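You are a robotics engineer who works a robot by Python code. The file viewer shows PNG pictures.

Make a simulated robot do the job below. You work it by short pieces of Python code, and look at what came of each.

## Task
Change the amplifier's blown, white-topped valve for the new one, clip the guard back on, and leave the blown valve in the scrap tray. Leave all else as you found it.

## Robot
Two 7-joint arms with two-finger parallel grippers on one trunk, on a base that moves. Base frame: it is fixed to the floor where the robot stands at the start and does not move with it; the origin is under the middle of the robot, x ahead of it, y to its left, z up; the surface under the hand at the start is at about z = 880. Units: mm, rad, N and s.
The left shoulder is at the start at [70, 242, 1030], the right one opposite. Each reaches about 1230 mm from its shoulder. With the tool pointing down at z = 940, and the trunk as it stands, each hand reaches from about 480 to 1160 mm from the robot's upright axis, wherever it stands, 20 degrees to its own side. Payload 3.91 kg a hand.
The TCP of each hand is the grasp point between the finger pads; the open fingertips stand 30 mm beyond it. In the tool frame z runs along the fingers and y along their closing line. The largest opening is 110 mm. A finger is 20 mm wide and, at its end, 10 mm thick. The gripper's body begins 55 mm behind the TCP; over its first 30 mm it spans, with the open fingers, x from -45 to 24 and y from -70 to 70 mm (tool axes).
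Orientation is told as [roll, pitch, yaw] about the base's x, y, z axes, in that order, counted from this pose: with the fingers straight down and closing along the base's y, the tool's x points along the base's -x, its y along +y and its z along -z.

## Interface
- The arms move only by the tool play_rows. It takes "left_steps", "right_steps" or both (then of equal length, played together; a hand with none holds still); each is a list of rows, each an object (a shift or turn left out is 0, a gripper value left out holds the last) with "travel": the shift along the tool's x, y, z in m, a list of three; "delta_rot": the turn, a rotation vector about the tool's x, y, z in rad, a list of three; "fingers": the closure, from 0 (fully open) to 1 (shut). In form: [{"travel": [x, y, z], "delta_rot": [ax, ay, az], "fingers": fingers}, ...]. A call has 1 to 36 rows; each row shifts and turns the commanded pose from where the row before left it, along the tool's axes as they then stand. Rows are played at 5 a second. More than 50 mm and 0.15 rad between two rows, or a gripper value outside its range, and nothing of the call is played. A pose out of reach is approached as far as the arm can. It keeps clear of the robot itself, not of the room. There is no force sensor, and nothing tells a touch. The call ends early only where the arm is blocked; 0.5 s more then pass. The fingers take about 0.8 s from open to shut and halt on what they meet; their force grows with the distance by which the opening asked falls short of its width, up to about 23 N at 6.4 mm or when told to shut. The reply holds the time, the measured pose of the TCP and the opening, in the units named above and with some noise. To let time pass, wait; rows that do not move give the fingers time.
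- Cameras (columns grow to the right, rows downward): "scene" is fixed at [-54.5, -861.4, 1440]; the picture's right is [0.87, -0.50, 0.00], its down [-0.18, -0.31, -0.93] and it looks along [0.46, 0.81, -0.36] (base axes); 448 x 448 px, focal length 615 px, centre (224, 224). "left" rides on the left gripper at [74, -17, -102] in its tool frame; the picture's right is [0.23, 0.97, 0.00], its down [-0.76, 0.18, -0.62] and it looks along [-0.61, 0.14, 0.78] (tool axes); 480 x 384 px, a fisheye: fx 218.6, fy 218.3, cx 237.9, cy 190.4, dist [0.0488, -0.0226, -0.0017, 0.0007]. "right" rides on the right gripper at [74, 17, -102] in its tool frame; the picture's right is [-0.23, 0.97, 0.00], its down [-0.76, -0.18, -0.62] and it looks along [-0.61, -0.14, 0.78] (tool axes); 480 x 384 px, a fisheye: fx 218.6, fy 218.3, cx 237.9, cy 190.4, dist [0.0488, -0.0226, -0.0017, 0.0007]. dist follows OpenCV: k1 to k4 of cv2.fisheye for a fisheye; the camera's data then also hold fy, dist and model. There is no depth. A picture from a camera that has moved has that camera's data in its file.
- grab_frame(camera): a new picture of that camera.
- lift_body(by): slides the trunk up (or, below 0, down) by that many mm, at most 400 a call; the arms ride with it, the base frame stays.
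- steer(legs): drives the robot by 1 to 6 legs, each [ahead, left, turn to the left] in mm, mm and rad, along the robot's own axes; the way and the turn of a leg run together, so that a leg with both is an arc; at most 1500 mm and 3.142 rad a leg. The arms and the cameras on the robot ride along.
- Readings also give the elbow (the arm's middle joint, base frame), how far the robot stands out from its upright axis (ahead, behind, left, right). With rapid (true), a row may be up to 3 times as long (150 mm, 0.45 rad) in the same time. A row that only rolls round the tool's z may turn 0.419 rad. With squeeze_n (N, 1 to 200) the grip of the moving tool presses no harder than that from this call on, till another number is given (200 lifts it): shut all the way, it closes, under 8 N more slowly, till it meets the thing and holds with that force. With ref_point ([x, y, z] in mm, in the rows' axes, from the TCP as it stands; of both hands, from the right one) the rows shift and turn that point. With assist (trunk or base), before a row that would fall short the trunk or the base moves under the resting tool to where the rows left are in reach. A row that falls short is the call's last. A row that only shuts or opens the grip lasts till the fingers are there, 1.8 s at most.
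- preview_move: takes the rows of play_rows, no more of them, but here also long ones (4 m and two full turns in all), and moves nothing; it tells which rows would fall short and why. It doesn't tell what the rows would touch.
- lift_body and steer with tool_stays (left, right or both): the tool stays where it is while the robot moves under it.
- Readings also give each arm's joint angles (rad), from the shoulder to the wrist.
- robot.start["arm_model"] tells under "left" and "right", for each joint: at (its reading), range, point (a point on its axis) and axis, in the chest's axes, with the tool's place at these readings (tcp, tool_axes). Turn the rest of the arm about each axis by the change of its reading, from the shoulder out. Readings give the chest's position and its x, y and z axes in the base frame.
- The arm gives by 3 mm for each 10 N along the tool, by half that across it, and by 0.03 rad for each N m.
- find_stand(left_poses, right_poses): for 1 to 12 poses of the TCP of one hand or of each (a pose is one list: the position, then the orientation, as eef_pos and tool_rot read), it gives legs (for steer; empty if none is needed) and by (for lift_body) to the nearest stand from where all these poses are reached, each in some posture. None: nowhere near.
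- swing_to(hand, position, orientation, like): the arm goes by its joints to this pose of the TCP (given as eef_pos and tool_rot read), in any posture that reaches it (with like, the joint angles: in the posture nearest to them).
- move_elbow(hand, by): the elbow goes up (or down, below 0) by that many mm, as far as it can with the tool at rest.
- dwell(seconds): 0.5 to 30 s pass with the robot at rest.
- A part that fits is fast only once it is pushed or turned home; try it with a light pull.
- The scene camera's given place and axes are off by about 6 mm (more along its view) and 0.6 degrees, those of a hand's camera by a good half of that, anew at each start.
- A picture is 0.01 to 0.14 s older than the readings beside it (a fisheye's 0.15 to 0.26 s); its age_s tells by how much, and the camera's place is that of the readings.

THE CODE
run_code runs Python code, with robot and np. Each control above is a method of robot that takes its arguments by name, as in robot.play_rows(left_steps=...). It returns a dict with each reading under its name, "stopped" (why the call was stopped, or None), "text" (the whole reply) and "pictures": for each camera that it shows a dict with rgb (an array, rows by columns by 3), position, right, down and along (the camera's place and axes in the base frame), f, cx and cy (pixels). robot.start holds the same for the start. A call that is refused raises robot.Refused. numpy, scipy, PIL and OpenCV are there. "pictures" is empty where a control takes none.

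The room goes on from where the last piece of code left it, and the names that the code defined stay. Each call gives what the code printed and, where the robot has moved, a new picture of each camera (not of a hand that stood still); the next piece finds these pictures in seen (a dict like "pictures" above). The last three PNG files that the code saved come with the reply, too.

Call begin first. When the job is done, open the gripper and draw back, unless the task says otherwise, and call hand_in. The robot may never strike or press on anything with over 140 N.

Request:
begin()

```text
The code runs in /workdir/runs/start0.
clock: 0.0
left_eef_pos: [481.3, 598.8, 1222.0]
left_tool_rot: [0.001, 0.002, -0.001]
left_gripper_width: 109.9
left_joint angles: [0.386, 2.026, 0.066, 1.916, 2.147, -1.836, 0.351]
left_elbow: [16.0, 728.7, 1264.7]
right_eef_pos: [739.9, -23.6, 1207.5]
right_tool_rot: [-0.002, 0.002, 0.0]
right_gripper_width: 110.1
right_joint angles: [1.847, 0.436, -1.23, 1.573, -1.299, 2.011, -1.901]
right_elbow: [550.6, -441.6, 1179.8]
trunk travel left (down, up): [-475.0, 465.0]
robot x, y, heading: [2.4, -0.5, -0.004]
stands out: [798.0, 270.0, 825.0, 528.0]
chest position: [8.4, 4.0, 1029.0]
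chest axes: [[1.0, 0.0, -0.0072], [0.0, 1.0, -0.0033], [0.0072, 0.0033, 1.0]]
at 0 s; pictures: scene, right, left
```

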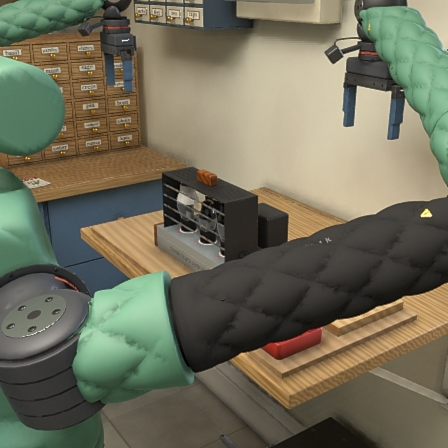

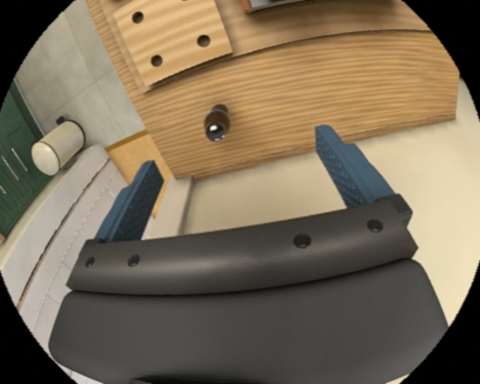

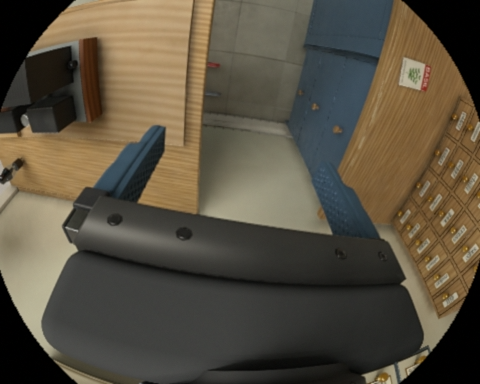

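```python
import numpy as np, cv2, json
from PIL import Image
from scipy.spatial.transform import Rotation as Rot
print(robot.start.keys())
for k,v in robot.start['pictures'].items():
    print(k,{kk:(vv if kk!='rgb' else vv.shape) for kk,vv in v.items()})
print(robot.start['arm_model'])
def save(p,name,scale=2,crop=None,rot=False):
    im=p['rgb'] if isinstance(p,dict) else p
    if crop: im=im[crop[1]:crop[3],crop[0]:crop[2]]
    if rot: im=im[::-1,::-1]
    im=cv2.resize(np.ascontiguousarray(im),None,fx=scale,fy=scale,interpolation=cv2.INTER_CUBIC)
    Image.fromarray(im).save(name)
P=robot.start['pictures']
save(P['scene'],'a.png',5,(130,140,330,300))
save(P['right'],'b.png',2.5,rot=True)
save(P['left'],'c.png',2.5,rot=True)
```

```text
dict_keys(['stopped', 'text', 'clock', 'left_eef_pos', 'left_tool_rot', 'left_gripper_width', 'left_joint angles', 'left_elbow', 'right_eef_pos', 'right_tool_rot', 'right_gripper_width', 'right_joint angles', 'right_elbow', 'trunk travel left (down, up)', 'robot x, y, heading', 'stands out', 'chest position', 'chest axes', 'pictures', 'arm_model'])
scene {'position': array([ -54.5, -861.4, 1440. ]), 'right': array([ 0.8685, -0.4957,  0.    ]), 'down': array([-0.1784, -0.3125, -0.933 ]), 'along': array([ 0.4625,  0.8103, -0.3598]), 'f': 615.4, 'cx': 224.0, 'cy': 224.0, 'age_s': 0.028, 'rgb': (448, 448, 3)}
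right {'position': array([ 666.9,   -5.2, 1308.8]), 'right': array([2.281e-01, 9.736e-01, 3.000e-04]), 'down': array([ 0.7611, -0.1784,  0.6236]), 'along': array([ 0.6073, -0.1419, -0.7817]), 'f': 218.6, 'cx': 237.9, 'cy': 190.4, 'fy': 218.3, 'dist': array([ 0.0488, -0.0226, -0.0017,  0.0007]), 'model': 'fisheye', 'age_s': 0.206, 'rgb': (384, 480, 3)}
left {'position': array([ 406.4,  579.7, 1325.4]), 'right': array([-2.268e-01,  9.739e-01,  1.000e-04]), 'down': array([0.763 , 0.1776, 0.6216]), 'along': array([ 0.6053,  0.1411, -0.7834]), 'f': 218.6, 'cx': 237.9, 'cy': 190.4, 'fy': 218.3, 'dist': array([ 0.0488, -0.0226, -0.0017,  0.0007]), 'model': 'fisheye', 'age_s': 0.183, 'rgb': (384, 480, 3)}
{'left': {'at': [0.38607, 2.0258, 0.06562, 1.91655, 2.14693, -1.83591, 0.35011], 'range': [[-1.15192, 2.96706], [-0.40143, 2.56563], [-2.56563, 2.56563], [0.03491, 2.51327], [-2.86234, 2.86234], [-2.00713, 2.00713], [-3.00197, 3.00197]], 'point': [[62.5, 152.4, 1.7], [62.5, 239.1, 2.0], [35.2, 384.6, 68.3], [4.8, 723.0, 239.3], [154.5, 700.8, 302.6], [461.0, 587.9, 395.0], [461.7, 588.3, 340.0]], 'axis': [[0.0, -1.0, -0.0033], [0.9236, -0.0013, 0.3833], [0.1684, -0.8969, -0.4089], [0.4041, 0.4412, -0.8013], [-0.9029, 0.3325, -0.2723], [-0.3429, -0.9393, -0.0102], [-0.0136, -0.0059, 0.9999]], 'slides': [False, False, False, False, False, False, False], 'tcp': [463.6, 589.1, 205.1], 'tool_axes': [[-0.9999, 0.0, -0.0136], [-0.0001, 1.0, 0.0059], [0.0136, 0.0059, -0.9999]]}, 'right': {'at': [1.84743, 0.43598, -1.23011, 1.57272, -1.298, 2.01079, -1.90014], 'range': [[-1.15192, 2.96706], [-0.40143, 2.56563], [-2.56563, 2.56563], [0.03491, 2.51327], [-2.86234, 2.86234], [-2.00713, 2.00713], [-3.00197, 3.00197]], 'point': [[62.5, -159.3, 0.7], [62.5, -245.9, 0.4], [203.7, -314.6, 41.3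], [543.9, -443.1, 153.1], [622.0, -322.3, 231.9], [719.4, -32.5, 379.4], [720.1, -32.2, 324.4]], 'axis': [[0.0, -1.0, -0.0033], [0.2801, 0.0032, -0.96], [0.8702, -0.4231, 0.2525], [-0.3994, -0.3057, 0.8643], [0.2868, 0.8538, 0.4345], [-0.9462, 0.3235, -0.0111], [0.0136, 0.0055, -0.9999]], 'slides': [False, False, False, False, False, False, False], 'tcp': [721.9, -31.5, 189.4], 'tool_axes': [[-0.9999, 0.0001, -0.0136], [0.0, 1.0, 0.0055], [0.0136, 0.0055, -0.9999]]}}
at 0 s; pictures: a.png, b.png, c.png
```

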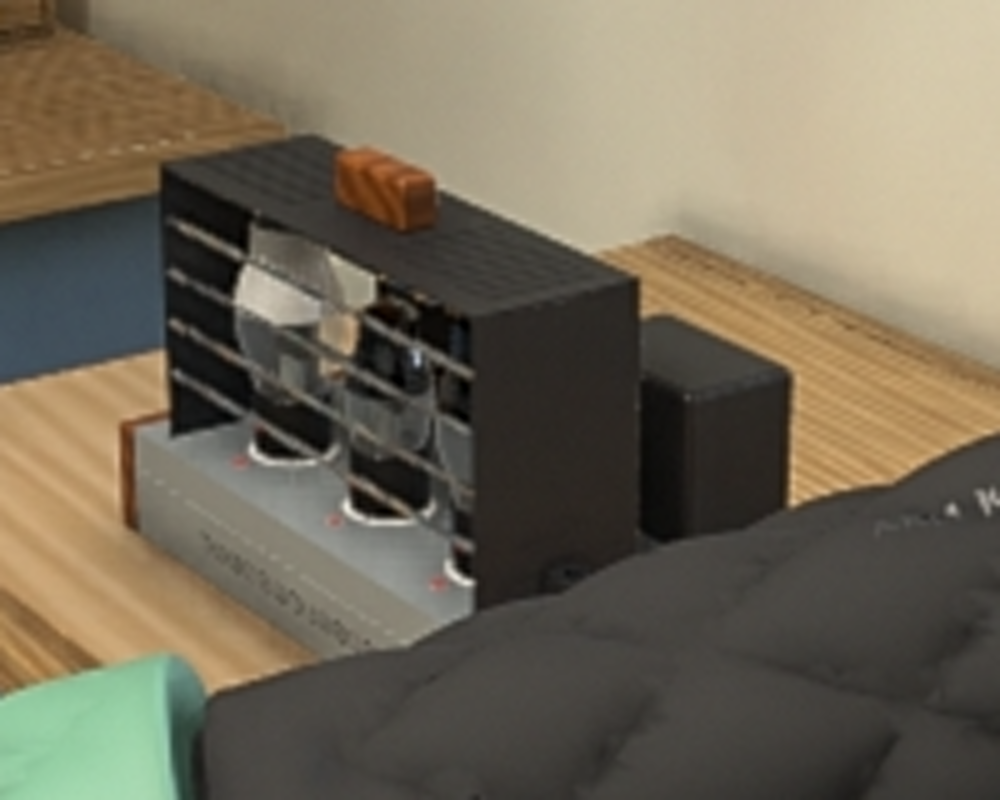

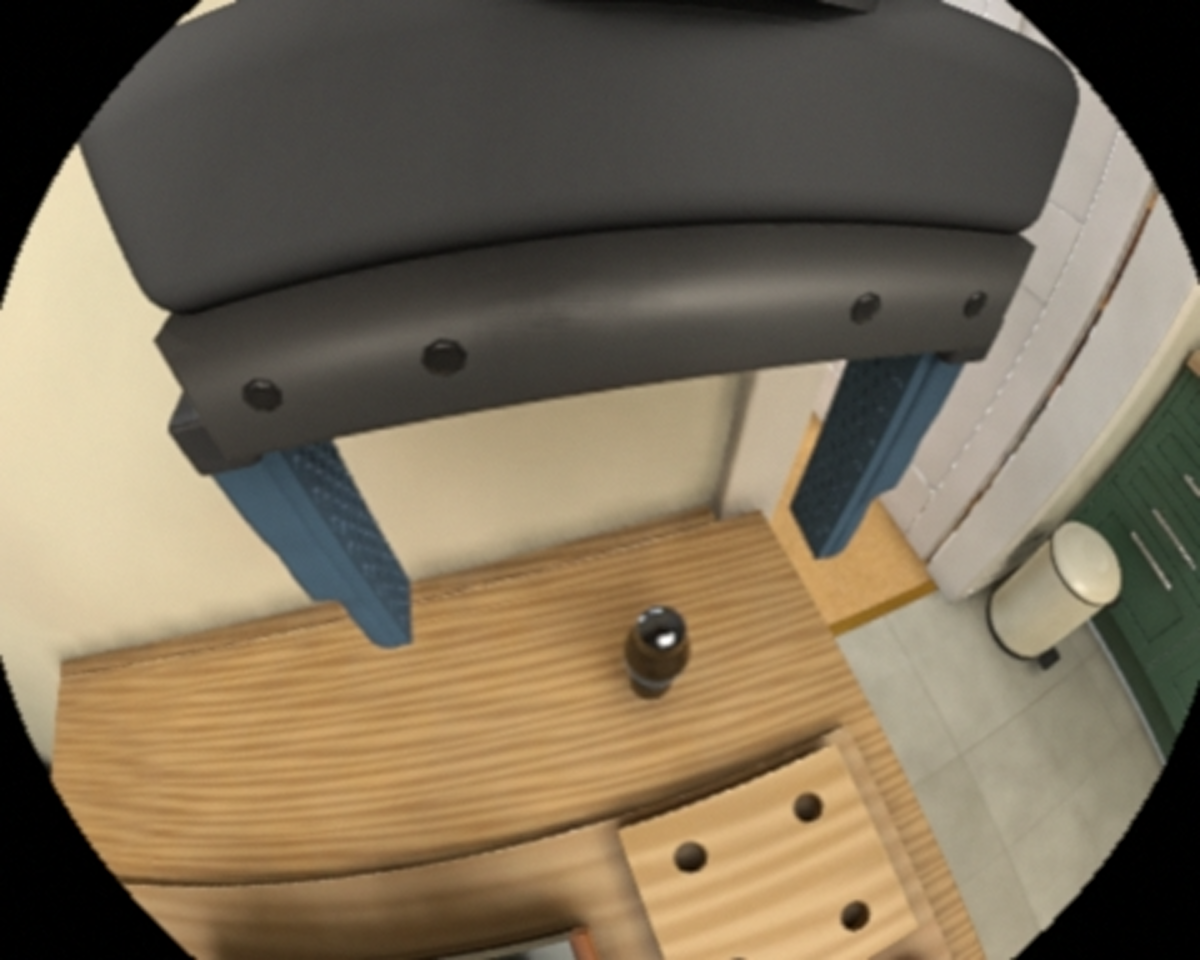

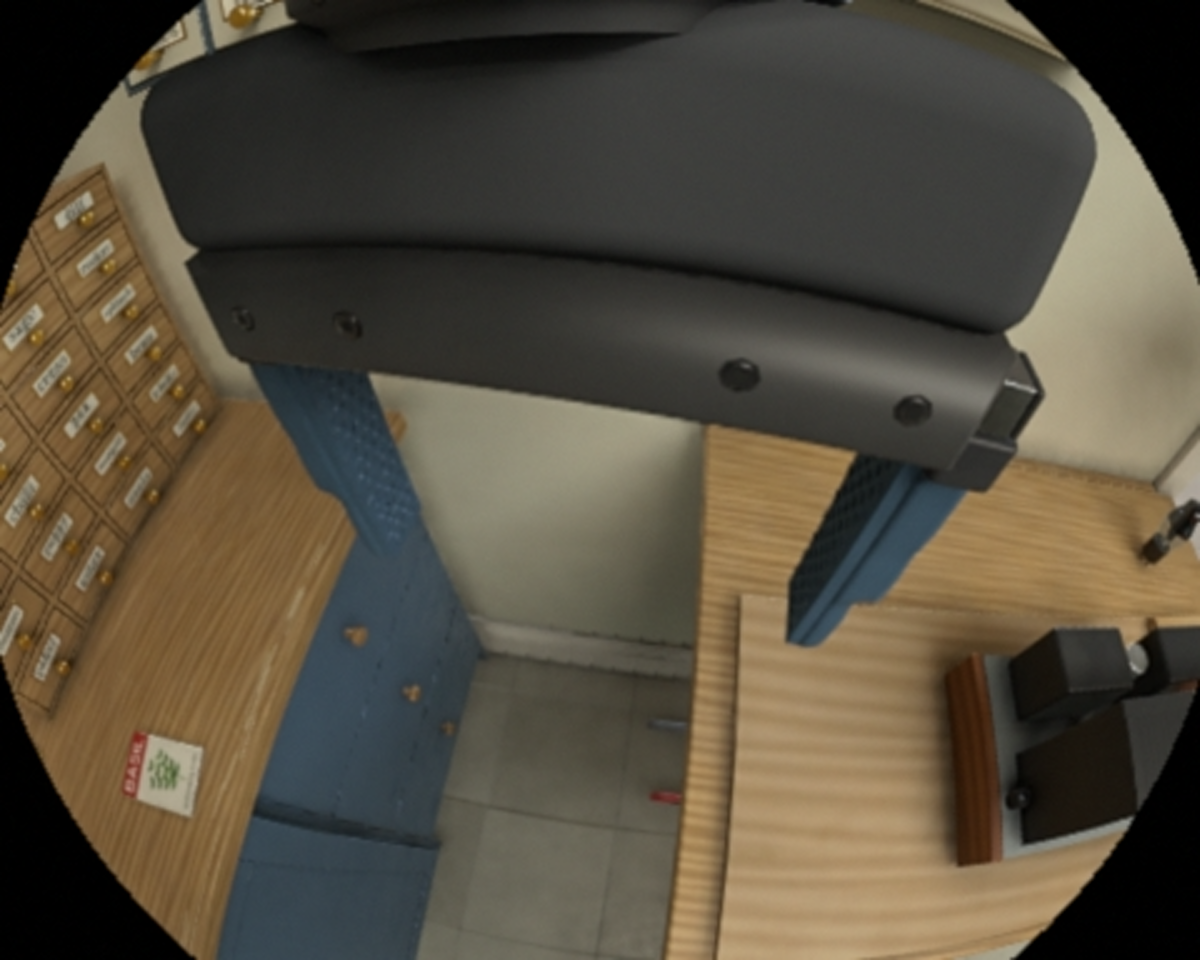

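```python
R0=np.diag([-1.,1,-1])
def Rm(rpy): return Rot.from_euler('xyz',rpy).as_matrix()@R0
def rpy_of(R): return Rot.from_matrix(R@R0).as_euler('xyz')
def proj(p,X):
    X=np.atleast_2d(np.array(X,float))-p['position']
    x,y,z=X@p['right'],X@p['down'],X@p['along']
    if p.get('model')=='fisheye':
        r=np.hypot(x,y); th=np.arctan2(r,z); k=p['dist']
        td=th*(1+k[0]*th**2+k[1]*th**4+k[2]*th**6+k[3]*th**8)
        s=td/np.maximum(r,1e-9)
        return np.c_[p['cx']+p['f']*x*s,p['cy']+p['fy']*y*s]
    return np.c_[p['cx']+p['f']*x/z,p['cy']+p['f']*y/z]
def ray(p,u,v):
    if p.get('model')=='fisheye':
        a,b=(u-p['cx'])/p['f'],(v-p['cy'])/p['fy']; td=np.hypot(a,b); th=td; k=p['dist']
        for i in range(20):
            f=th*(1+k[0]*th**2+k[1]*th**4+k[2]*th**6+k[3]*th**8)-td
            df=1+3*k[0]*th**2+5*k[1]*th**4+7*k[2]*th**6+9*k[3]*th**8
            th-=f/df
        s=np.sin(th)/max(td,1e-9)
        d=a*s*p['right']+b*s*p['down']+np.cos(th)*p['along']
    else:
        d=(u-p['cx'])/p['f']*p['right']+(v-p['cy'])/p['f']*p['down']+p['along']
    return d/np.linalg.norm(d)
def onz(p,u,v,z):
    d=ray(p,u,v); return p['position']+d*(z-p['position'][2])/d[2]
def tri(obs):
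    A=np.zeros((3,3));b=np.zeros(3)
    for p,u,v in obs:
        d=ray(p,u,v);M=np.eye(3)-np.outer(d,d);A+=M;b+=M@p['position']
    X=np.linalg.solve(A,b)
    return X,[np.round(proj(p,X)[0]-[u,v],1) for p,u,v in obs]
np.set_printoptions(precision=1,suppress=True)
S=P['scene']
print('table corners',[onz(S,u,v,870) for u,v in [(81,229),(290,396),(264,187)]])
print('knob',[onz(S,207,174,z) for z in (1000,1030,1060,1090)])
print('valve',onz(P['right'],219,107,870))
print('red',onz(S,292,340,900))
print('amp corner', onz(P['left'],96,39,920),onz(P['left'],89,122,920))
```

```text
table corners [array([347.7, 570.6, 870. ]), array([ 410.1, -246.2,  870. ]), array([939.6, 634.2, 870. ])]
knob [array([ 647.3,  454.6, 1000. ]), array([ 599.5,  364.8, 1030. ]), array([ 551.6,  275.1, 1060. ]), array([ 503.8,  185.4, 1090. ])]
valve [787.1 -72.7 870. ]
red [ 474.6 -159.1  900. ]
amp corner [426.6 311.4 920. ] [606.7 290.5 920. ]
at 0 s; pictures: none, as the robot has not moved
```

```python
ST={k:v for k,v in robot.start.items()}
PIC={}
def upd(r):
    for k,v in r.items():
        if k!='pictures': ST[k]=v
    if r.get('stopped'): print('STOPPED',r['stopped'])
    return r
def pose(h): return np.array(ST[h+'_eef_pos'],float),Rm(ST[h+'_tool_rot'])
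def mkrows(p0,Ra,p1,Rb,step=40,astep=0.12,fingers=None):
    p0=np.array(p0,float);p1=np.array(p1,float)
    rv=Rot.from_matrix(Ra.T@Rb).as_rotvec()
    n=max(1,int(np.ceil(max(np.linalg.norm(p1-p0)/step,np.linalg.norm(rv)/astep))))
    rows=[];Rc=Ra
    for i in range(n):
        row={'travel':[float(a) for a in Rc.T@(p1-p0)/n/1000],'delta_rot':[float(a) for a in rv/n]}
        if fingers is not None: row['fingers']=fingers
        rows.append(row); Rc=Rc@Rot.from_rotvec(rv/n).as_matrix()
    return rows
def show(h):
    print(h,np.round(ST[h+'_eef_pos'],1),[round(a,3) for a in ST[h+'_tool_rot']],'w',ST[h+'_gripper_width'],'q',ST[h+'_joint angles'],'elb',ST[h+'_elbow'],'t',ST['clock'])
def play(h,rows,**kw):
    r=None
    for i in range(0,len(rows),36):
        r=upd(robot.play_rows(**{h+'_steps':rows[i:i+36]},**kw))
        if r.get('stopped'): break
    return r
def go(h,p=None,rpy=None,step=40,astep=0.12,quiet=False,**kw):
    p0,Ra=pose(h)
    p=p0 if p is None else p
    Rb=Ra if rpy is None else (rpy if np.shape(rpy)==(3,3) else Rm(rpy))
    r=play(h,mkrows(p0,Ra,p,Rb,step,astep),**kw)
    if not quiet: show(h)
    return r
def prev(h,p,rpy=None):
    p0,Ra=pose(h)
    Rb=Ra if rpy is None else (rpy if np.shape(rpy)==(3,3) else Rm(rpy))
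    r=robot.preview_move(**{h+'_steps':mkrows(p0,Ra,p,Rb,60,0.2)})
    print(r['text'])
def snap(cam,name=None):
    r=robot.grab_frame(camera=cam); p=r['pictures'][cam]
    if name: PIC[name]=p
    return p
prev('right',[520,-60,1230],[0,0.3,0])
```

```text
every row is in reach
at 0 s; pictures: scene
```

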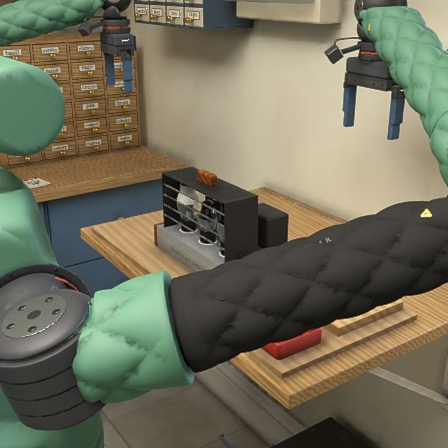

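```python
r=go('right',[520,-60,1230],[0,0.3,0])
p=snap('right','r1'); save(p,'a.png',2.5,rot=True)
```

```text
right [ 518.7  -59.  1230.8] [-0.005, 0.293, -0.001] w 110.1 q [2.149, 0.63, -1.466, 1.929, -0.668, 1.841, -1.672] elb [450.3, -533.8, 1283.3] t 1.7
at 2 s; pictures: scene, right, a.png
```

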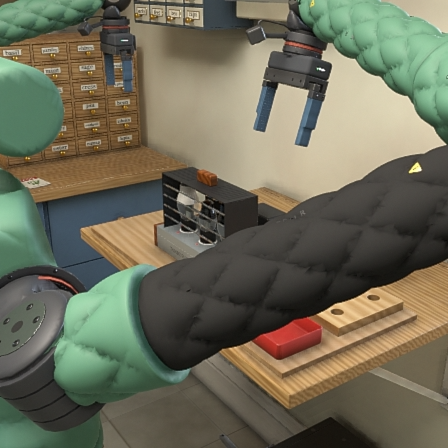

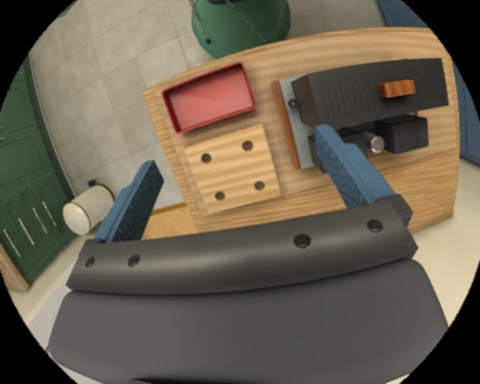

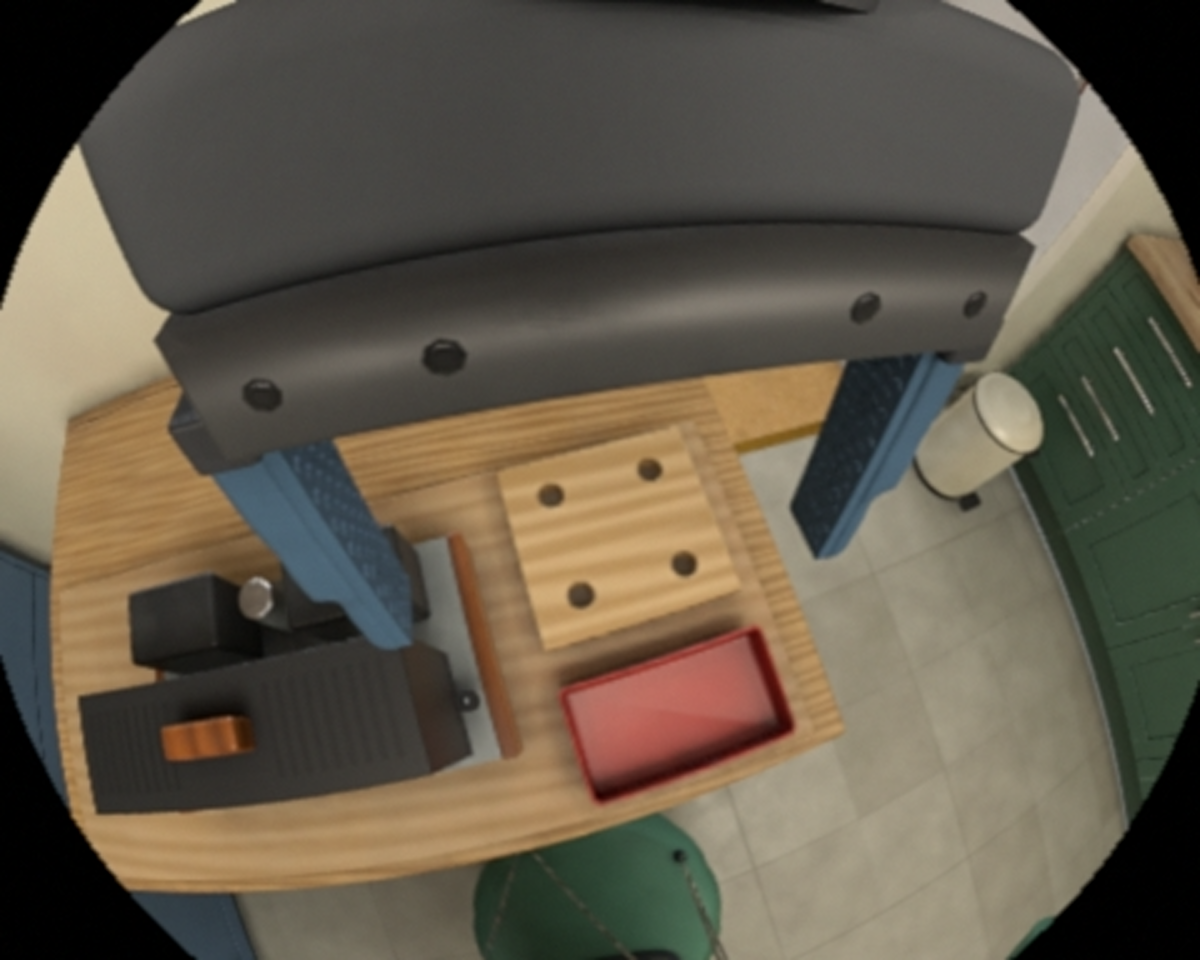

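```python
def view(p,target,fov=40,size=800,name=None,up=(0,0,1)):
    a=np.array(target,float)-p['position'];a/=np.linalg.norm(a)
    r=np.cross(a,up);r/=np.linalg.norm(r);d=np.cross(a,r)
    f=size/2/np.tan(np.radians(fov/2))
    uu,vv=np.meshgrid(np.arange(size),np.arange(size))
    D=((uu-size/2)/f)[...,None]*r+((vv-size/2)/f)[...,None]*d+a
    uv=proj(p,D.reshape(-1,3)*100+p['position']).reshape(size,size,2).astype(np.float32)
    im=cv2.remap(p['rgb'],uv[...,0],uv[...,1],cv2.INTER_CUBIC)
    q={'position':p['position'],'right':r,'down':d,'along':a,'f':f,'cx':size/2,'cy':size/2,'rgb':im}
    if name: Image.fromarray(im).save(name)
    return q
def ortho(p,z,x0,x1,y0,y1,s=2,name=None,grid=50):
    xs=x1-np.arange(int((x1-x0)*s))/s; ys=y1-np.arange(int((y1-y0)*s))/s
    Y,X=np.meshgrid(ys,xs)
    uv=proj(p,np.c_[X.ravel(),Y.ravel(),np.full(X.size,z)]).reshape(*X.shape,2).astype(np.float32)
    im=cv2.remap(p['rgb'],uv[...,0],uv[...,1],cv2.INTER_CUBIC)
    if grid:
        for x in np.arange(np.ceil(x0/grid)*grid,x1,grid):
            v=int(round((x1-x)*s)); cv2.line(im,(0,v),(12,v),(0,255,255),1); cv2.putText(im,str(int(x)),(14,v+4),0,0.4,(0,255,255),1)
            for y in np.arange(np.ceil(y0/grid)*grid,y1,grid):
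                u=int(round((y1-y)*s)); cv2.drawMarker(im,(u,v),(0,255,255),cv2.MARKER_CROSS,5,1)
        for y in np.arange(np.ceil(y0/grid)*grid,y1,grid):
            u=int(round((y1-y)*s)); cv2.putText(im,str(int(y)),(u-10,12),0,0.4,(0,255,255),1)
    if name: Image.fromarray(im).save(name)
    return im
def unrot(u,v,s=2.5): return (479-((u+.5)/s-.5),383-((v+.5)/s-.5))
r0=P['right'];l0=P['left'];r1=PIC['r1']
print('valve base',tri([(r0,*unrot(650,682)),(l0,*unrot(1152,553))]))
print('hole',tri([(r0,*unrot(690,857)),(r1,*unrot(551,495))]),tri([(r0,*unrot(807,807)),(r1,*unrot(649,469))]))
print('knob',tri([(r1,*unrot(203,740)),(S,207,172.5)]))
print('corner',tri([(r1,*unrot(843,727)),(S,290,396)]))
ortho(r1,880,330,780,-300,450,1.6,'a.png');
```

```text
valve base (array([788.6, -70.6, 891.9]), [array([0.1, 0.2]), array([-0. , -0.1])])
hole (array([650.6, -63.9, 889. ]), [array([-0.1,  0.1]), array([ 0.1, -0. ])]) (array([ 658.5, -157.8,  889.5]), [array([ 0., -0.]), array([0., 0.])])
knob (array([ 476.9,  135.5, 1109.8]), [array([-0.1,  0.2]), array([-0.1, -0.1])])
corner (array([ 388.2, -270.3,  893.5]), [array([-0.4,  1.3]), array([-2. ,  0.1])])
at 2 s; pictures: a.png
```

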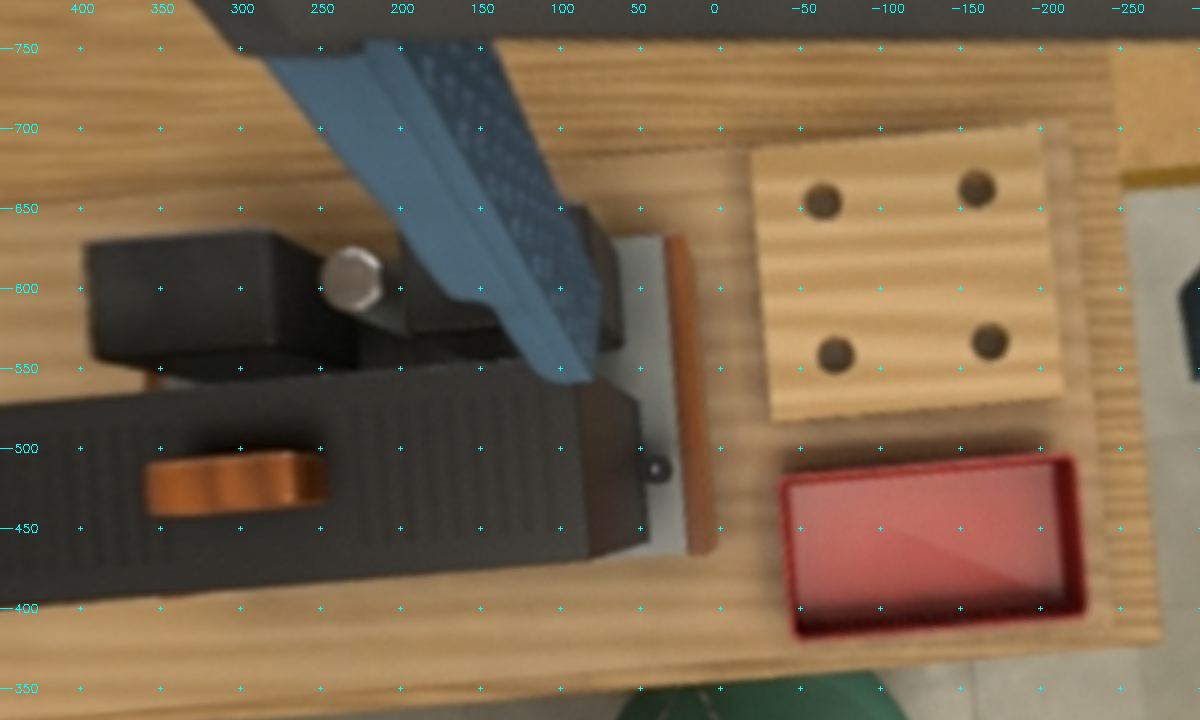

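```python
r=go('right',[720,-85,1060],[0,-0.2,0])
p=snap('right','r2'); view(p,[789,-71,930],45,900,'a.png')
prev('left',[450,330,1180],[0,0,-0.9])
```

```text
right [ 718.6  -87.5 1058.6] [0.01, -0.194, 0.002] w 110.1 q [1.96, 0.675, -1.621, 1.916, -1.405, 1.574, -1.902] elb [483.3, -550.9, 1195.2] t 4.3
every row is in reach
at 4 s; pictures: scene, right, a.png
```

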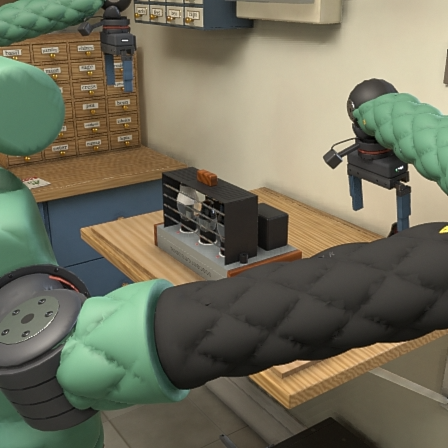

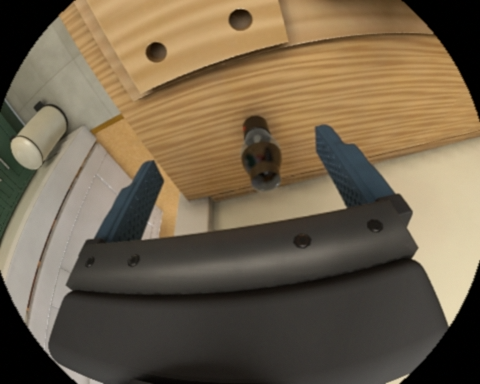

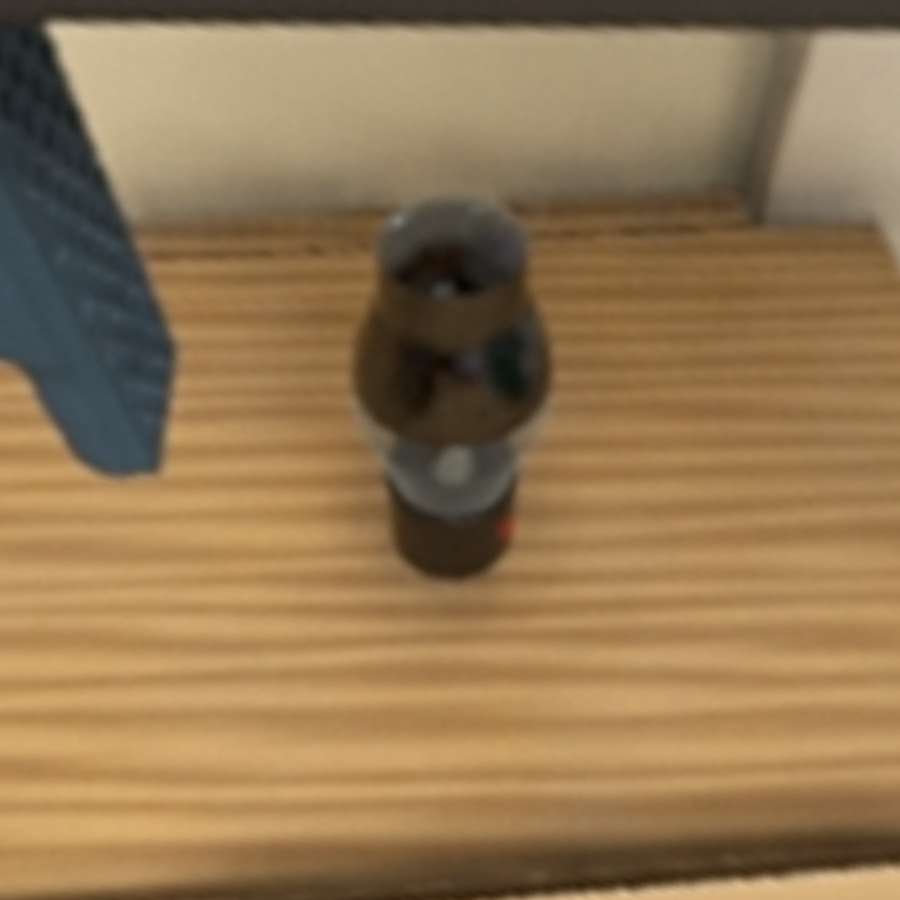

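```python
r=go('left',[481,560,1230],[0,0,-1.3],astep=0.14)
p=snap('left','l1'); save(p,'a.png',2,rot=True)
prev('left',[481,560,1230],[0,0,-2.6])
```

```text
left [ 481.9  561.8 1227.7] [-0.001, 0.001, -1.294] w 109.9 q [0.342, 2.072, 0.108, 1.95, 2.199, -1.794, -0.902] elb [14.3, 713.7, 1291.6] t 6.9
every row is in reach
at 7 s; pictures: scene, left, a.png
```

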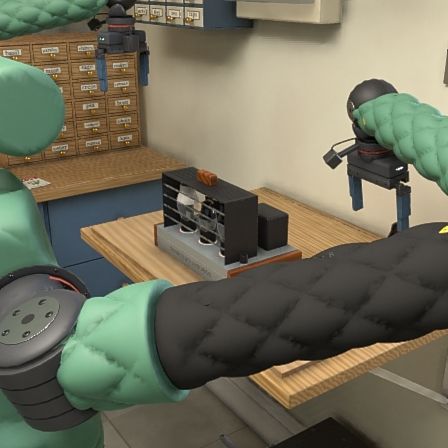

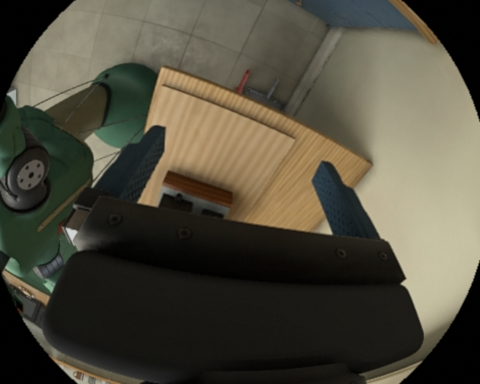

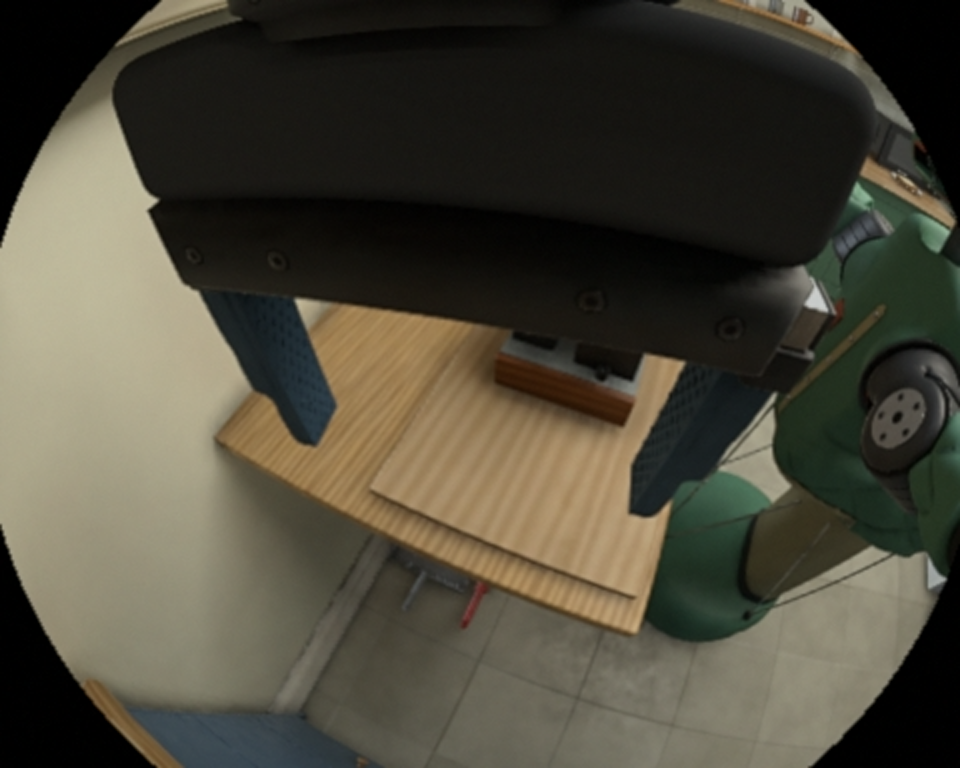

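```python
r=go('left',[481,560,1230],[0,0,-2.5],astep=0.14)
p=snap('left','l2'); save(p,'a.png',2,rot=True)
ortho(p,0,-1200,800,-900,1200,0.45,'b.png',200);
```

```text
left [ 479.   557.5 1232.6] [0.0, 0.001, -2.502] w 109.9 q [0.34, 2.065, 0.129, 1.953, 2.203, -1.808, -2.096] elb [19.5, 716.0, 1283.9] t 10.0
at 10 s; pictures: scene, left, a.png, b.png
```

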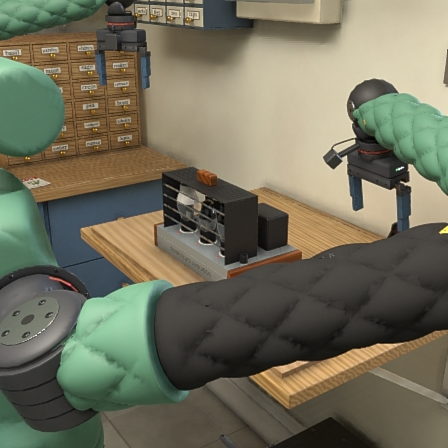

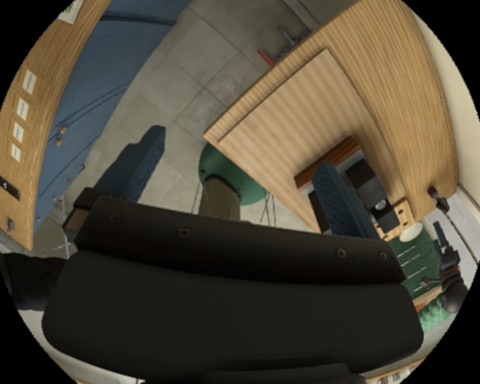

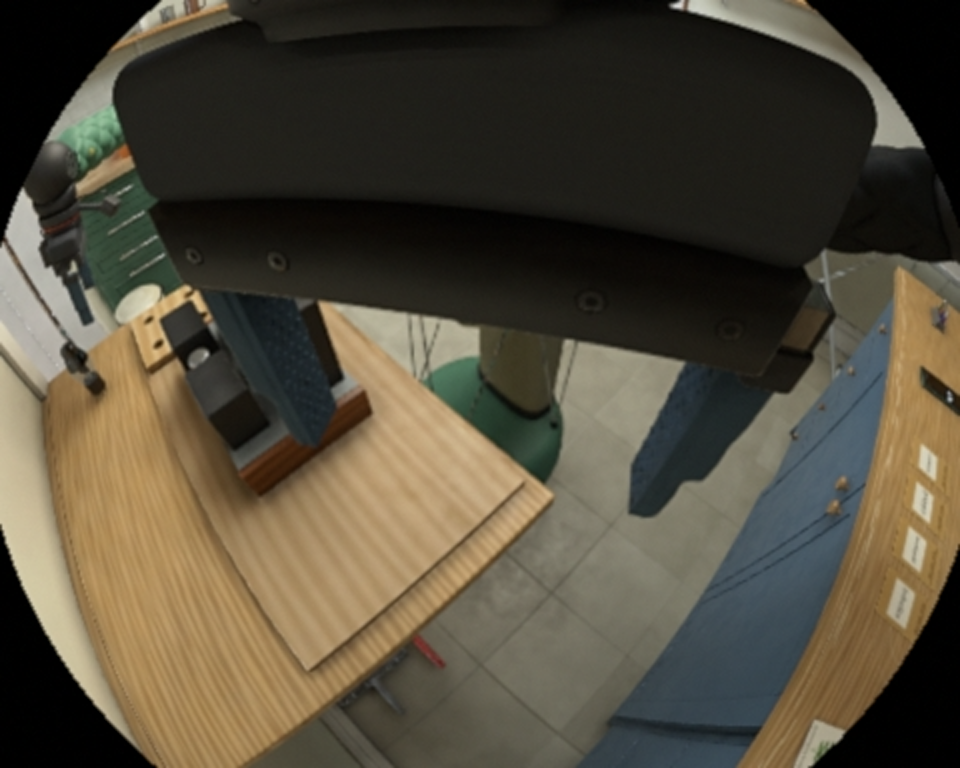

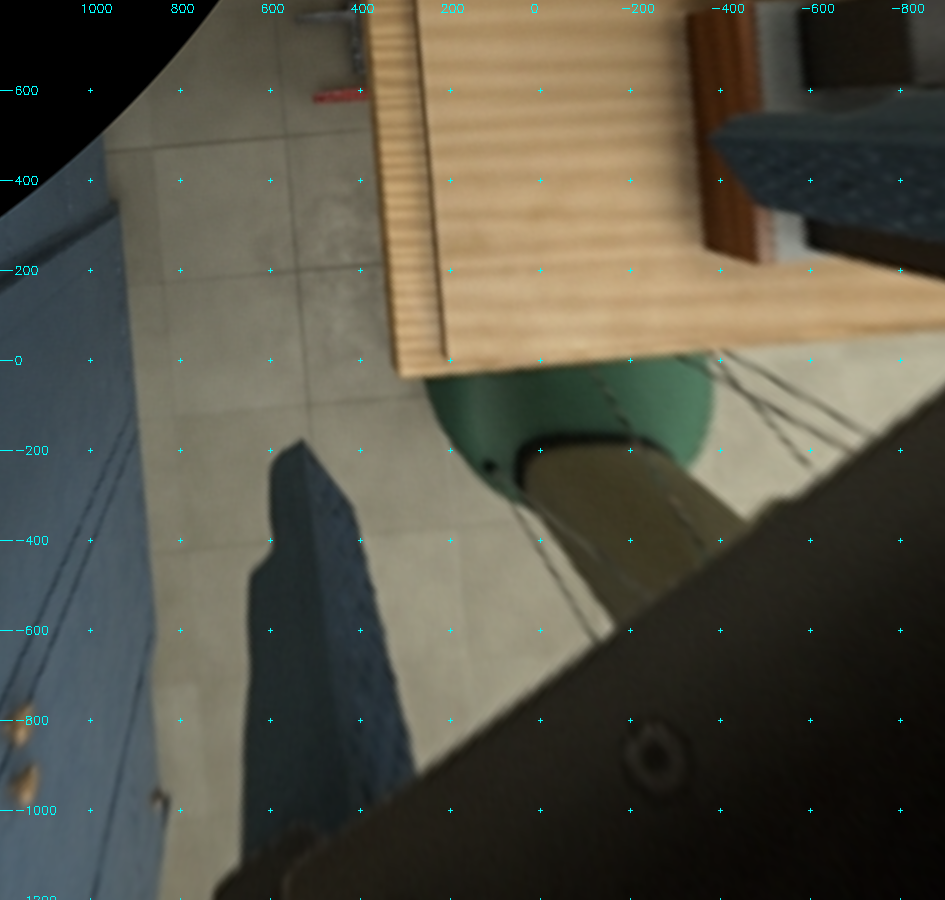

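```python
go('right',[740,-120,1200],[0,0,0])
go('left',[560,500,1230],[0,0,-0.6],astep=0.14)
r=upd(robot.steer(legs=[[-150,0,0]])); print(r['text'])
```

```text
right [ 740.3 -121.1 1202.2] [-0.006, -0.002, -0.005] w 110.1 q [2.091, 0.621, -1.588, 1.639, -1.129, 1.817, -2.068] elb [471.7, -527.6, 1259.0] t 11.3
left [ 560.   500.8 1230. ] [-0.002, 0.001, -0.601] w 109.9 q [0.099, 2.297, 0.171, 1.885, 2.34, -1.574, -0.255] elb [68.6, 640.2, 1397.4] t 14.6
clock: 16.0
left_eef_pos: [415.1, 502.3, 1226.7]
left_tool_rot: [-0.001, 0.0, -0.602]
left_gripper_width: 109.9
left_joint angles: [0.091, 2.299, 0.175, 1.883, 2.337, -1.569, -0.258]
left_elbow: [-78.9, 643.1, 1397.9]
right_eef_pos: [593.6, -117.0, 1197.6]
right_tool_rot: [-0.006, 0.0, -0.003]
right_gripper_width: 110.1
right_joint angles: [2.089, 0.618, -1.59, 1.635, -1.133, 1.817, -2.068]
right_elbow: [320.9, -526.6, 1257.0]
trunk travel left (down, up): [-475.0, 465.0]
robot x, y, heading: [-148.3, 0.8, 0.005]
stands out: [806.0, 270.0, 741.0, 606.0]
chest position: [-140.5, 1.6, 1028.0]
chest axes: [[1.0, 0.0017, -0.0097], [-0.0017, 1.0, -0.0018], [0.0097, 0.0018, 1.0]]
at 16 s; pictures: scene, right, left
```

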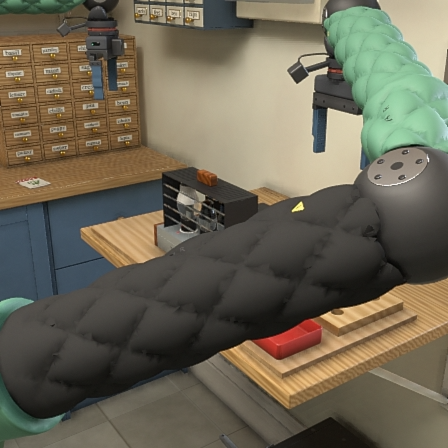

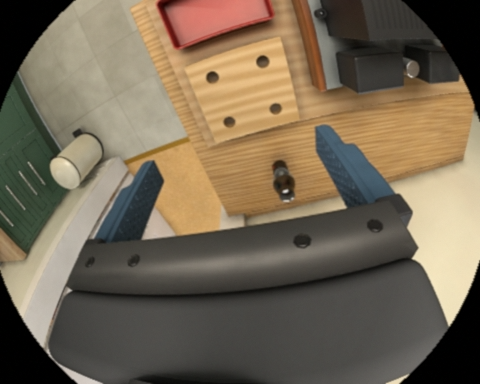

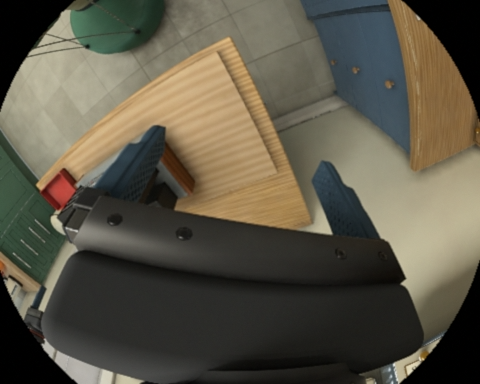

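```python
prev('left',[340,200,1200],[0,-0.2,0.07])
prev('left',[335,200,1050],[0,-0.4,0.07])
```

```text
every row is in reach
every row is in reach
at 16 s; pictures: scene
```

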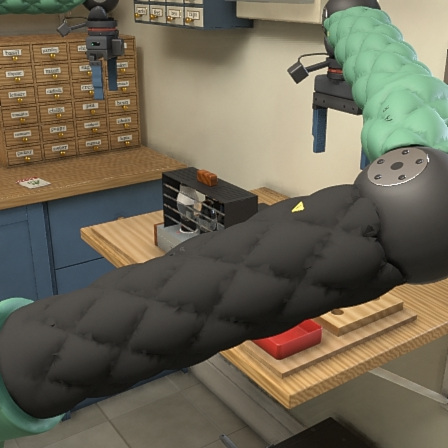

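```python
go('left',[340,170,1220],[0,0,0.07])
p=snap('left','l3'); view(p,[480,150,1000],70,900,'a.png')
go('left',[335,170,1050],[0,-0.4,0.07])
p=snap('left','l4'); view(p,[480,160,980],85,1100,'b.png')
```

```text
left [ 335.8  170.4 1220.3] [0.0, -0.002, 0.069] w 109.9 q [-0.319, 2.367, 0.988, 2.145, 2.452, -1.518, 1.148] elb [66.4, 601.8, 1410.6] t 18.9
left [ 334.   170.2 1050.1] [0.003, -0.401, 0.071] w 109.9 q [-0.344, 2.368, 0.827, 2.512, 1.841, -1.108, 1.52] elb [81.1, 598.4, 1406.3] t 20.4
at 20 s; pictures: scene, right, left, a.png, b.png
```

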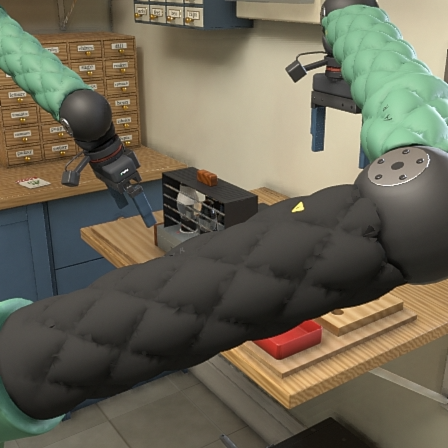

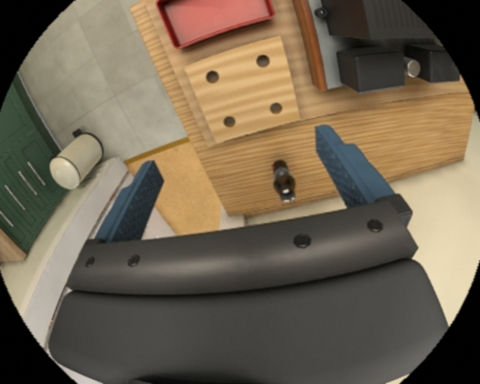

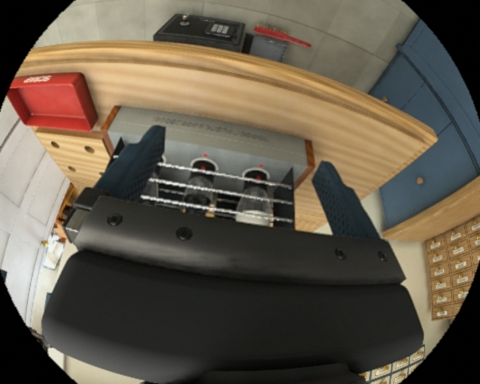

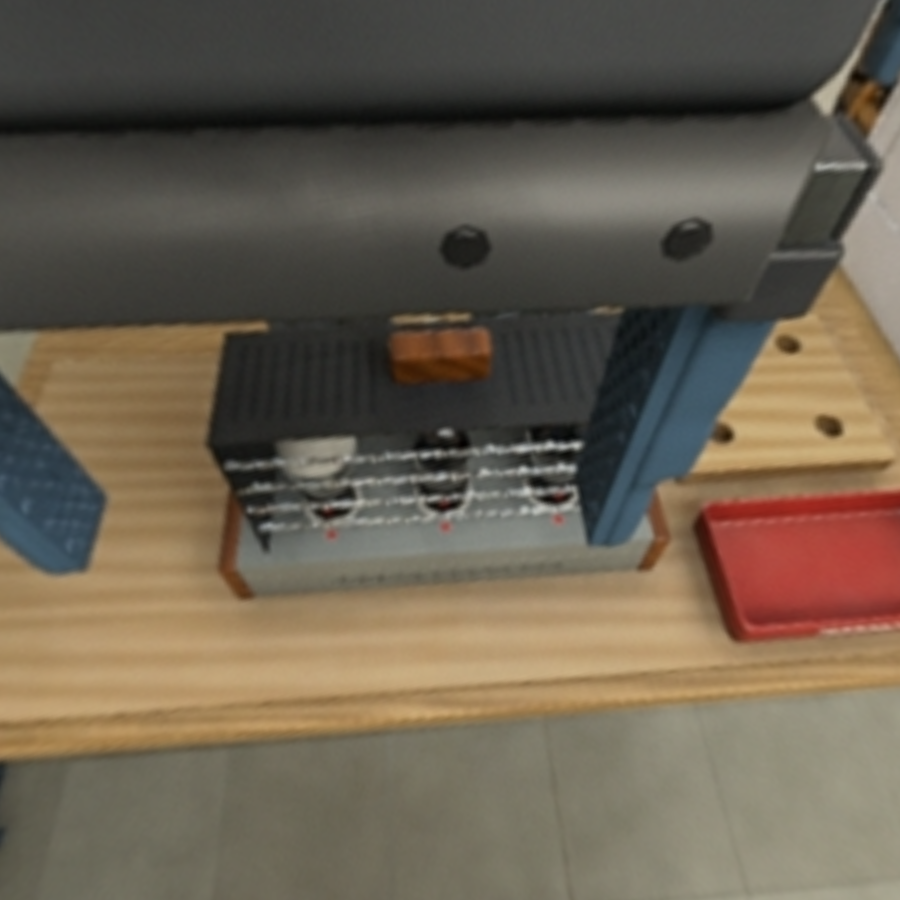

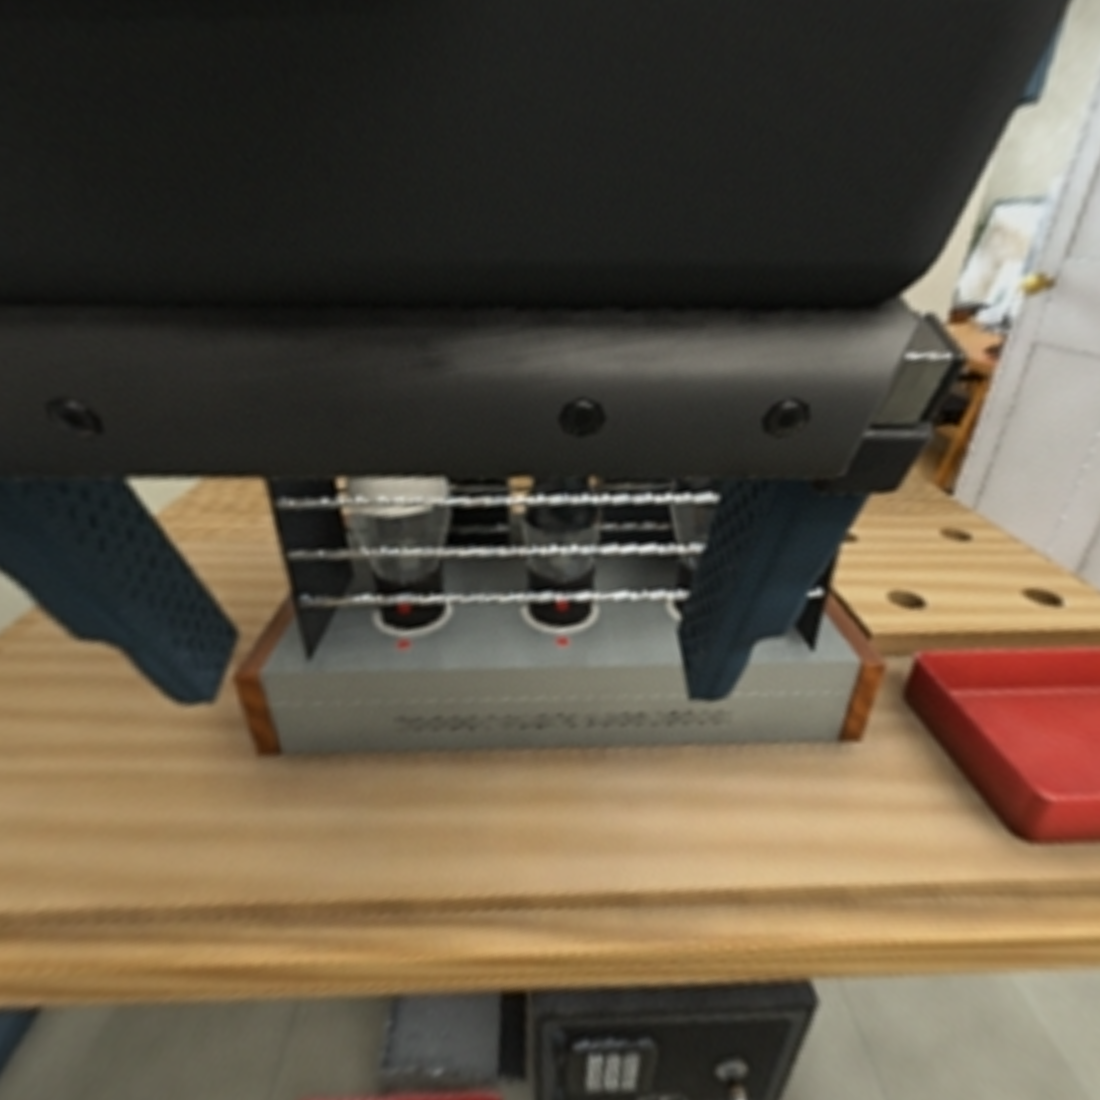

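```python
go('left',[340,170,1220],[0,0,0.07],quiet=True)
go('left',[470,140,1210],[0,0.15,0.07])
p=snap('left','l5'); v5=view(p,[477,140,1100],90,1000,'a.png',up=(1,0,0))
go('left',[480,330,1180],[0,0.0,-1.5],astep=0.14)
p=snap('left','l6'); v6=view(p,[477,250,1000],70,1000,'b.png')
```

```text
left [ 472.4  139.5 1210.5] [0.011, 0.157, 0.071] w 109.9 q [-0.651, 2.478, 1.134, 1.843, 2.409, -1.658, 1.098] elb [201.6, 551.1, 1372.5] t 23.1
left [ 478.5  329.8 1180.1] [0.007, -0.004, -1.503] w 109.9 q [-0.714, 2.124, 1.203, 1.936, 2.098, -1.759, -0.618] elb [138.0, 685.6, 1255.1] t 26.1
at 26 s; pictures: scene, left, a.png, b.png
```

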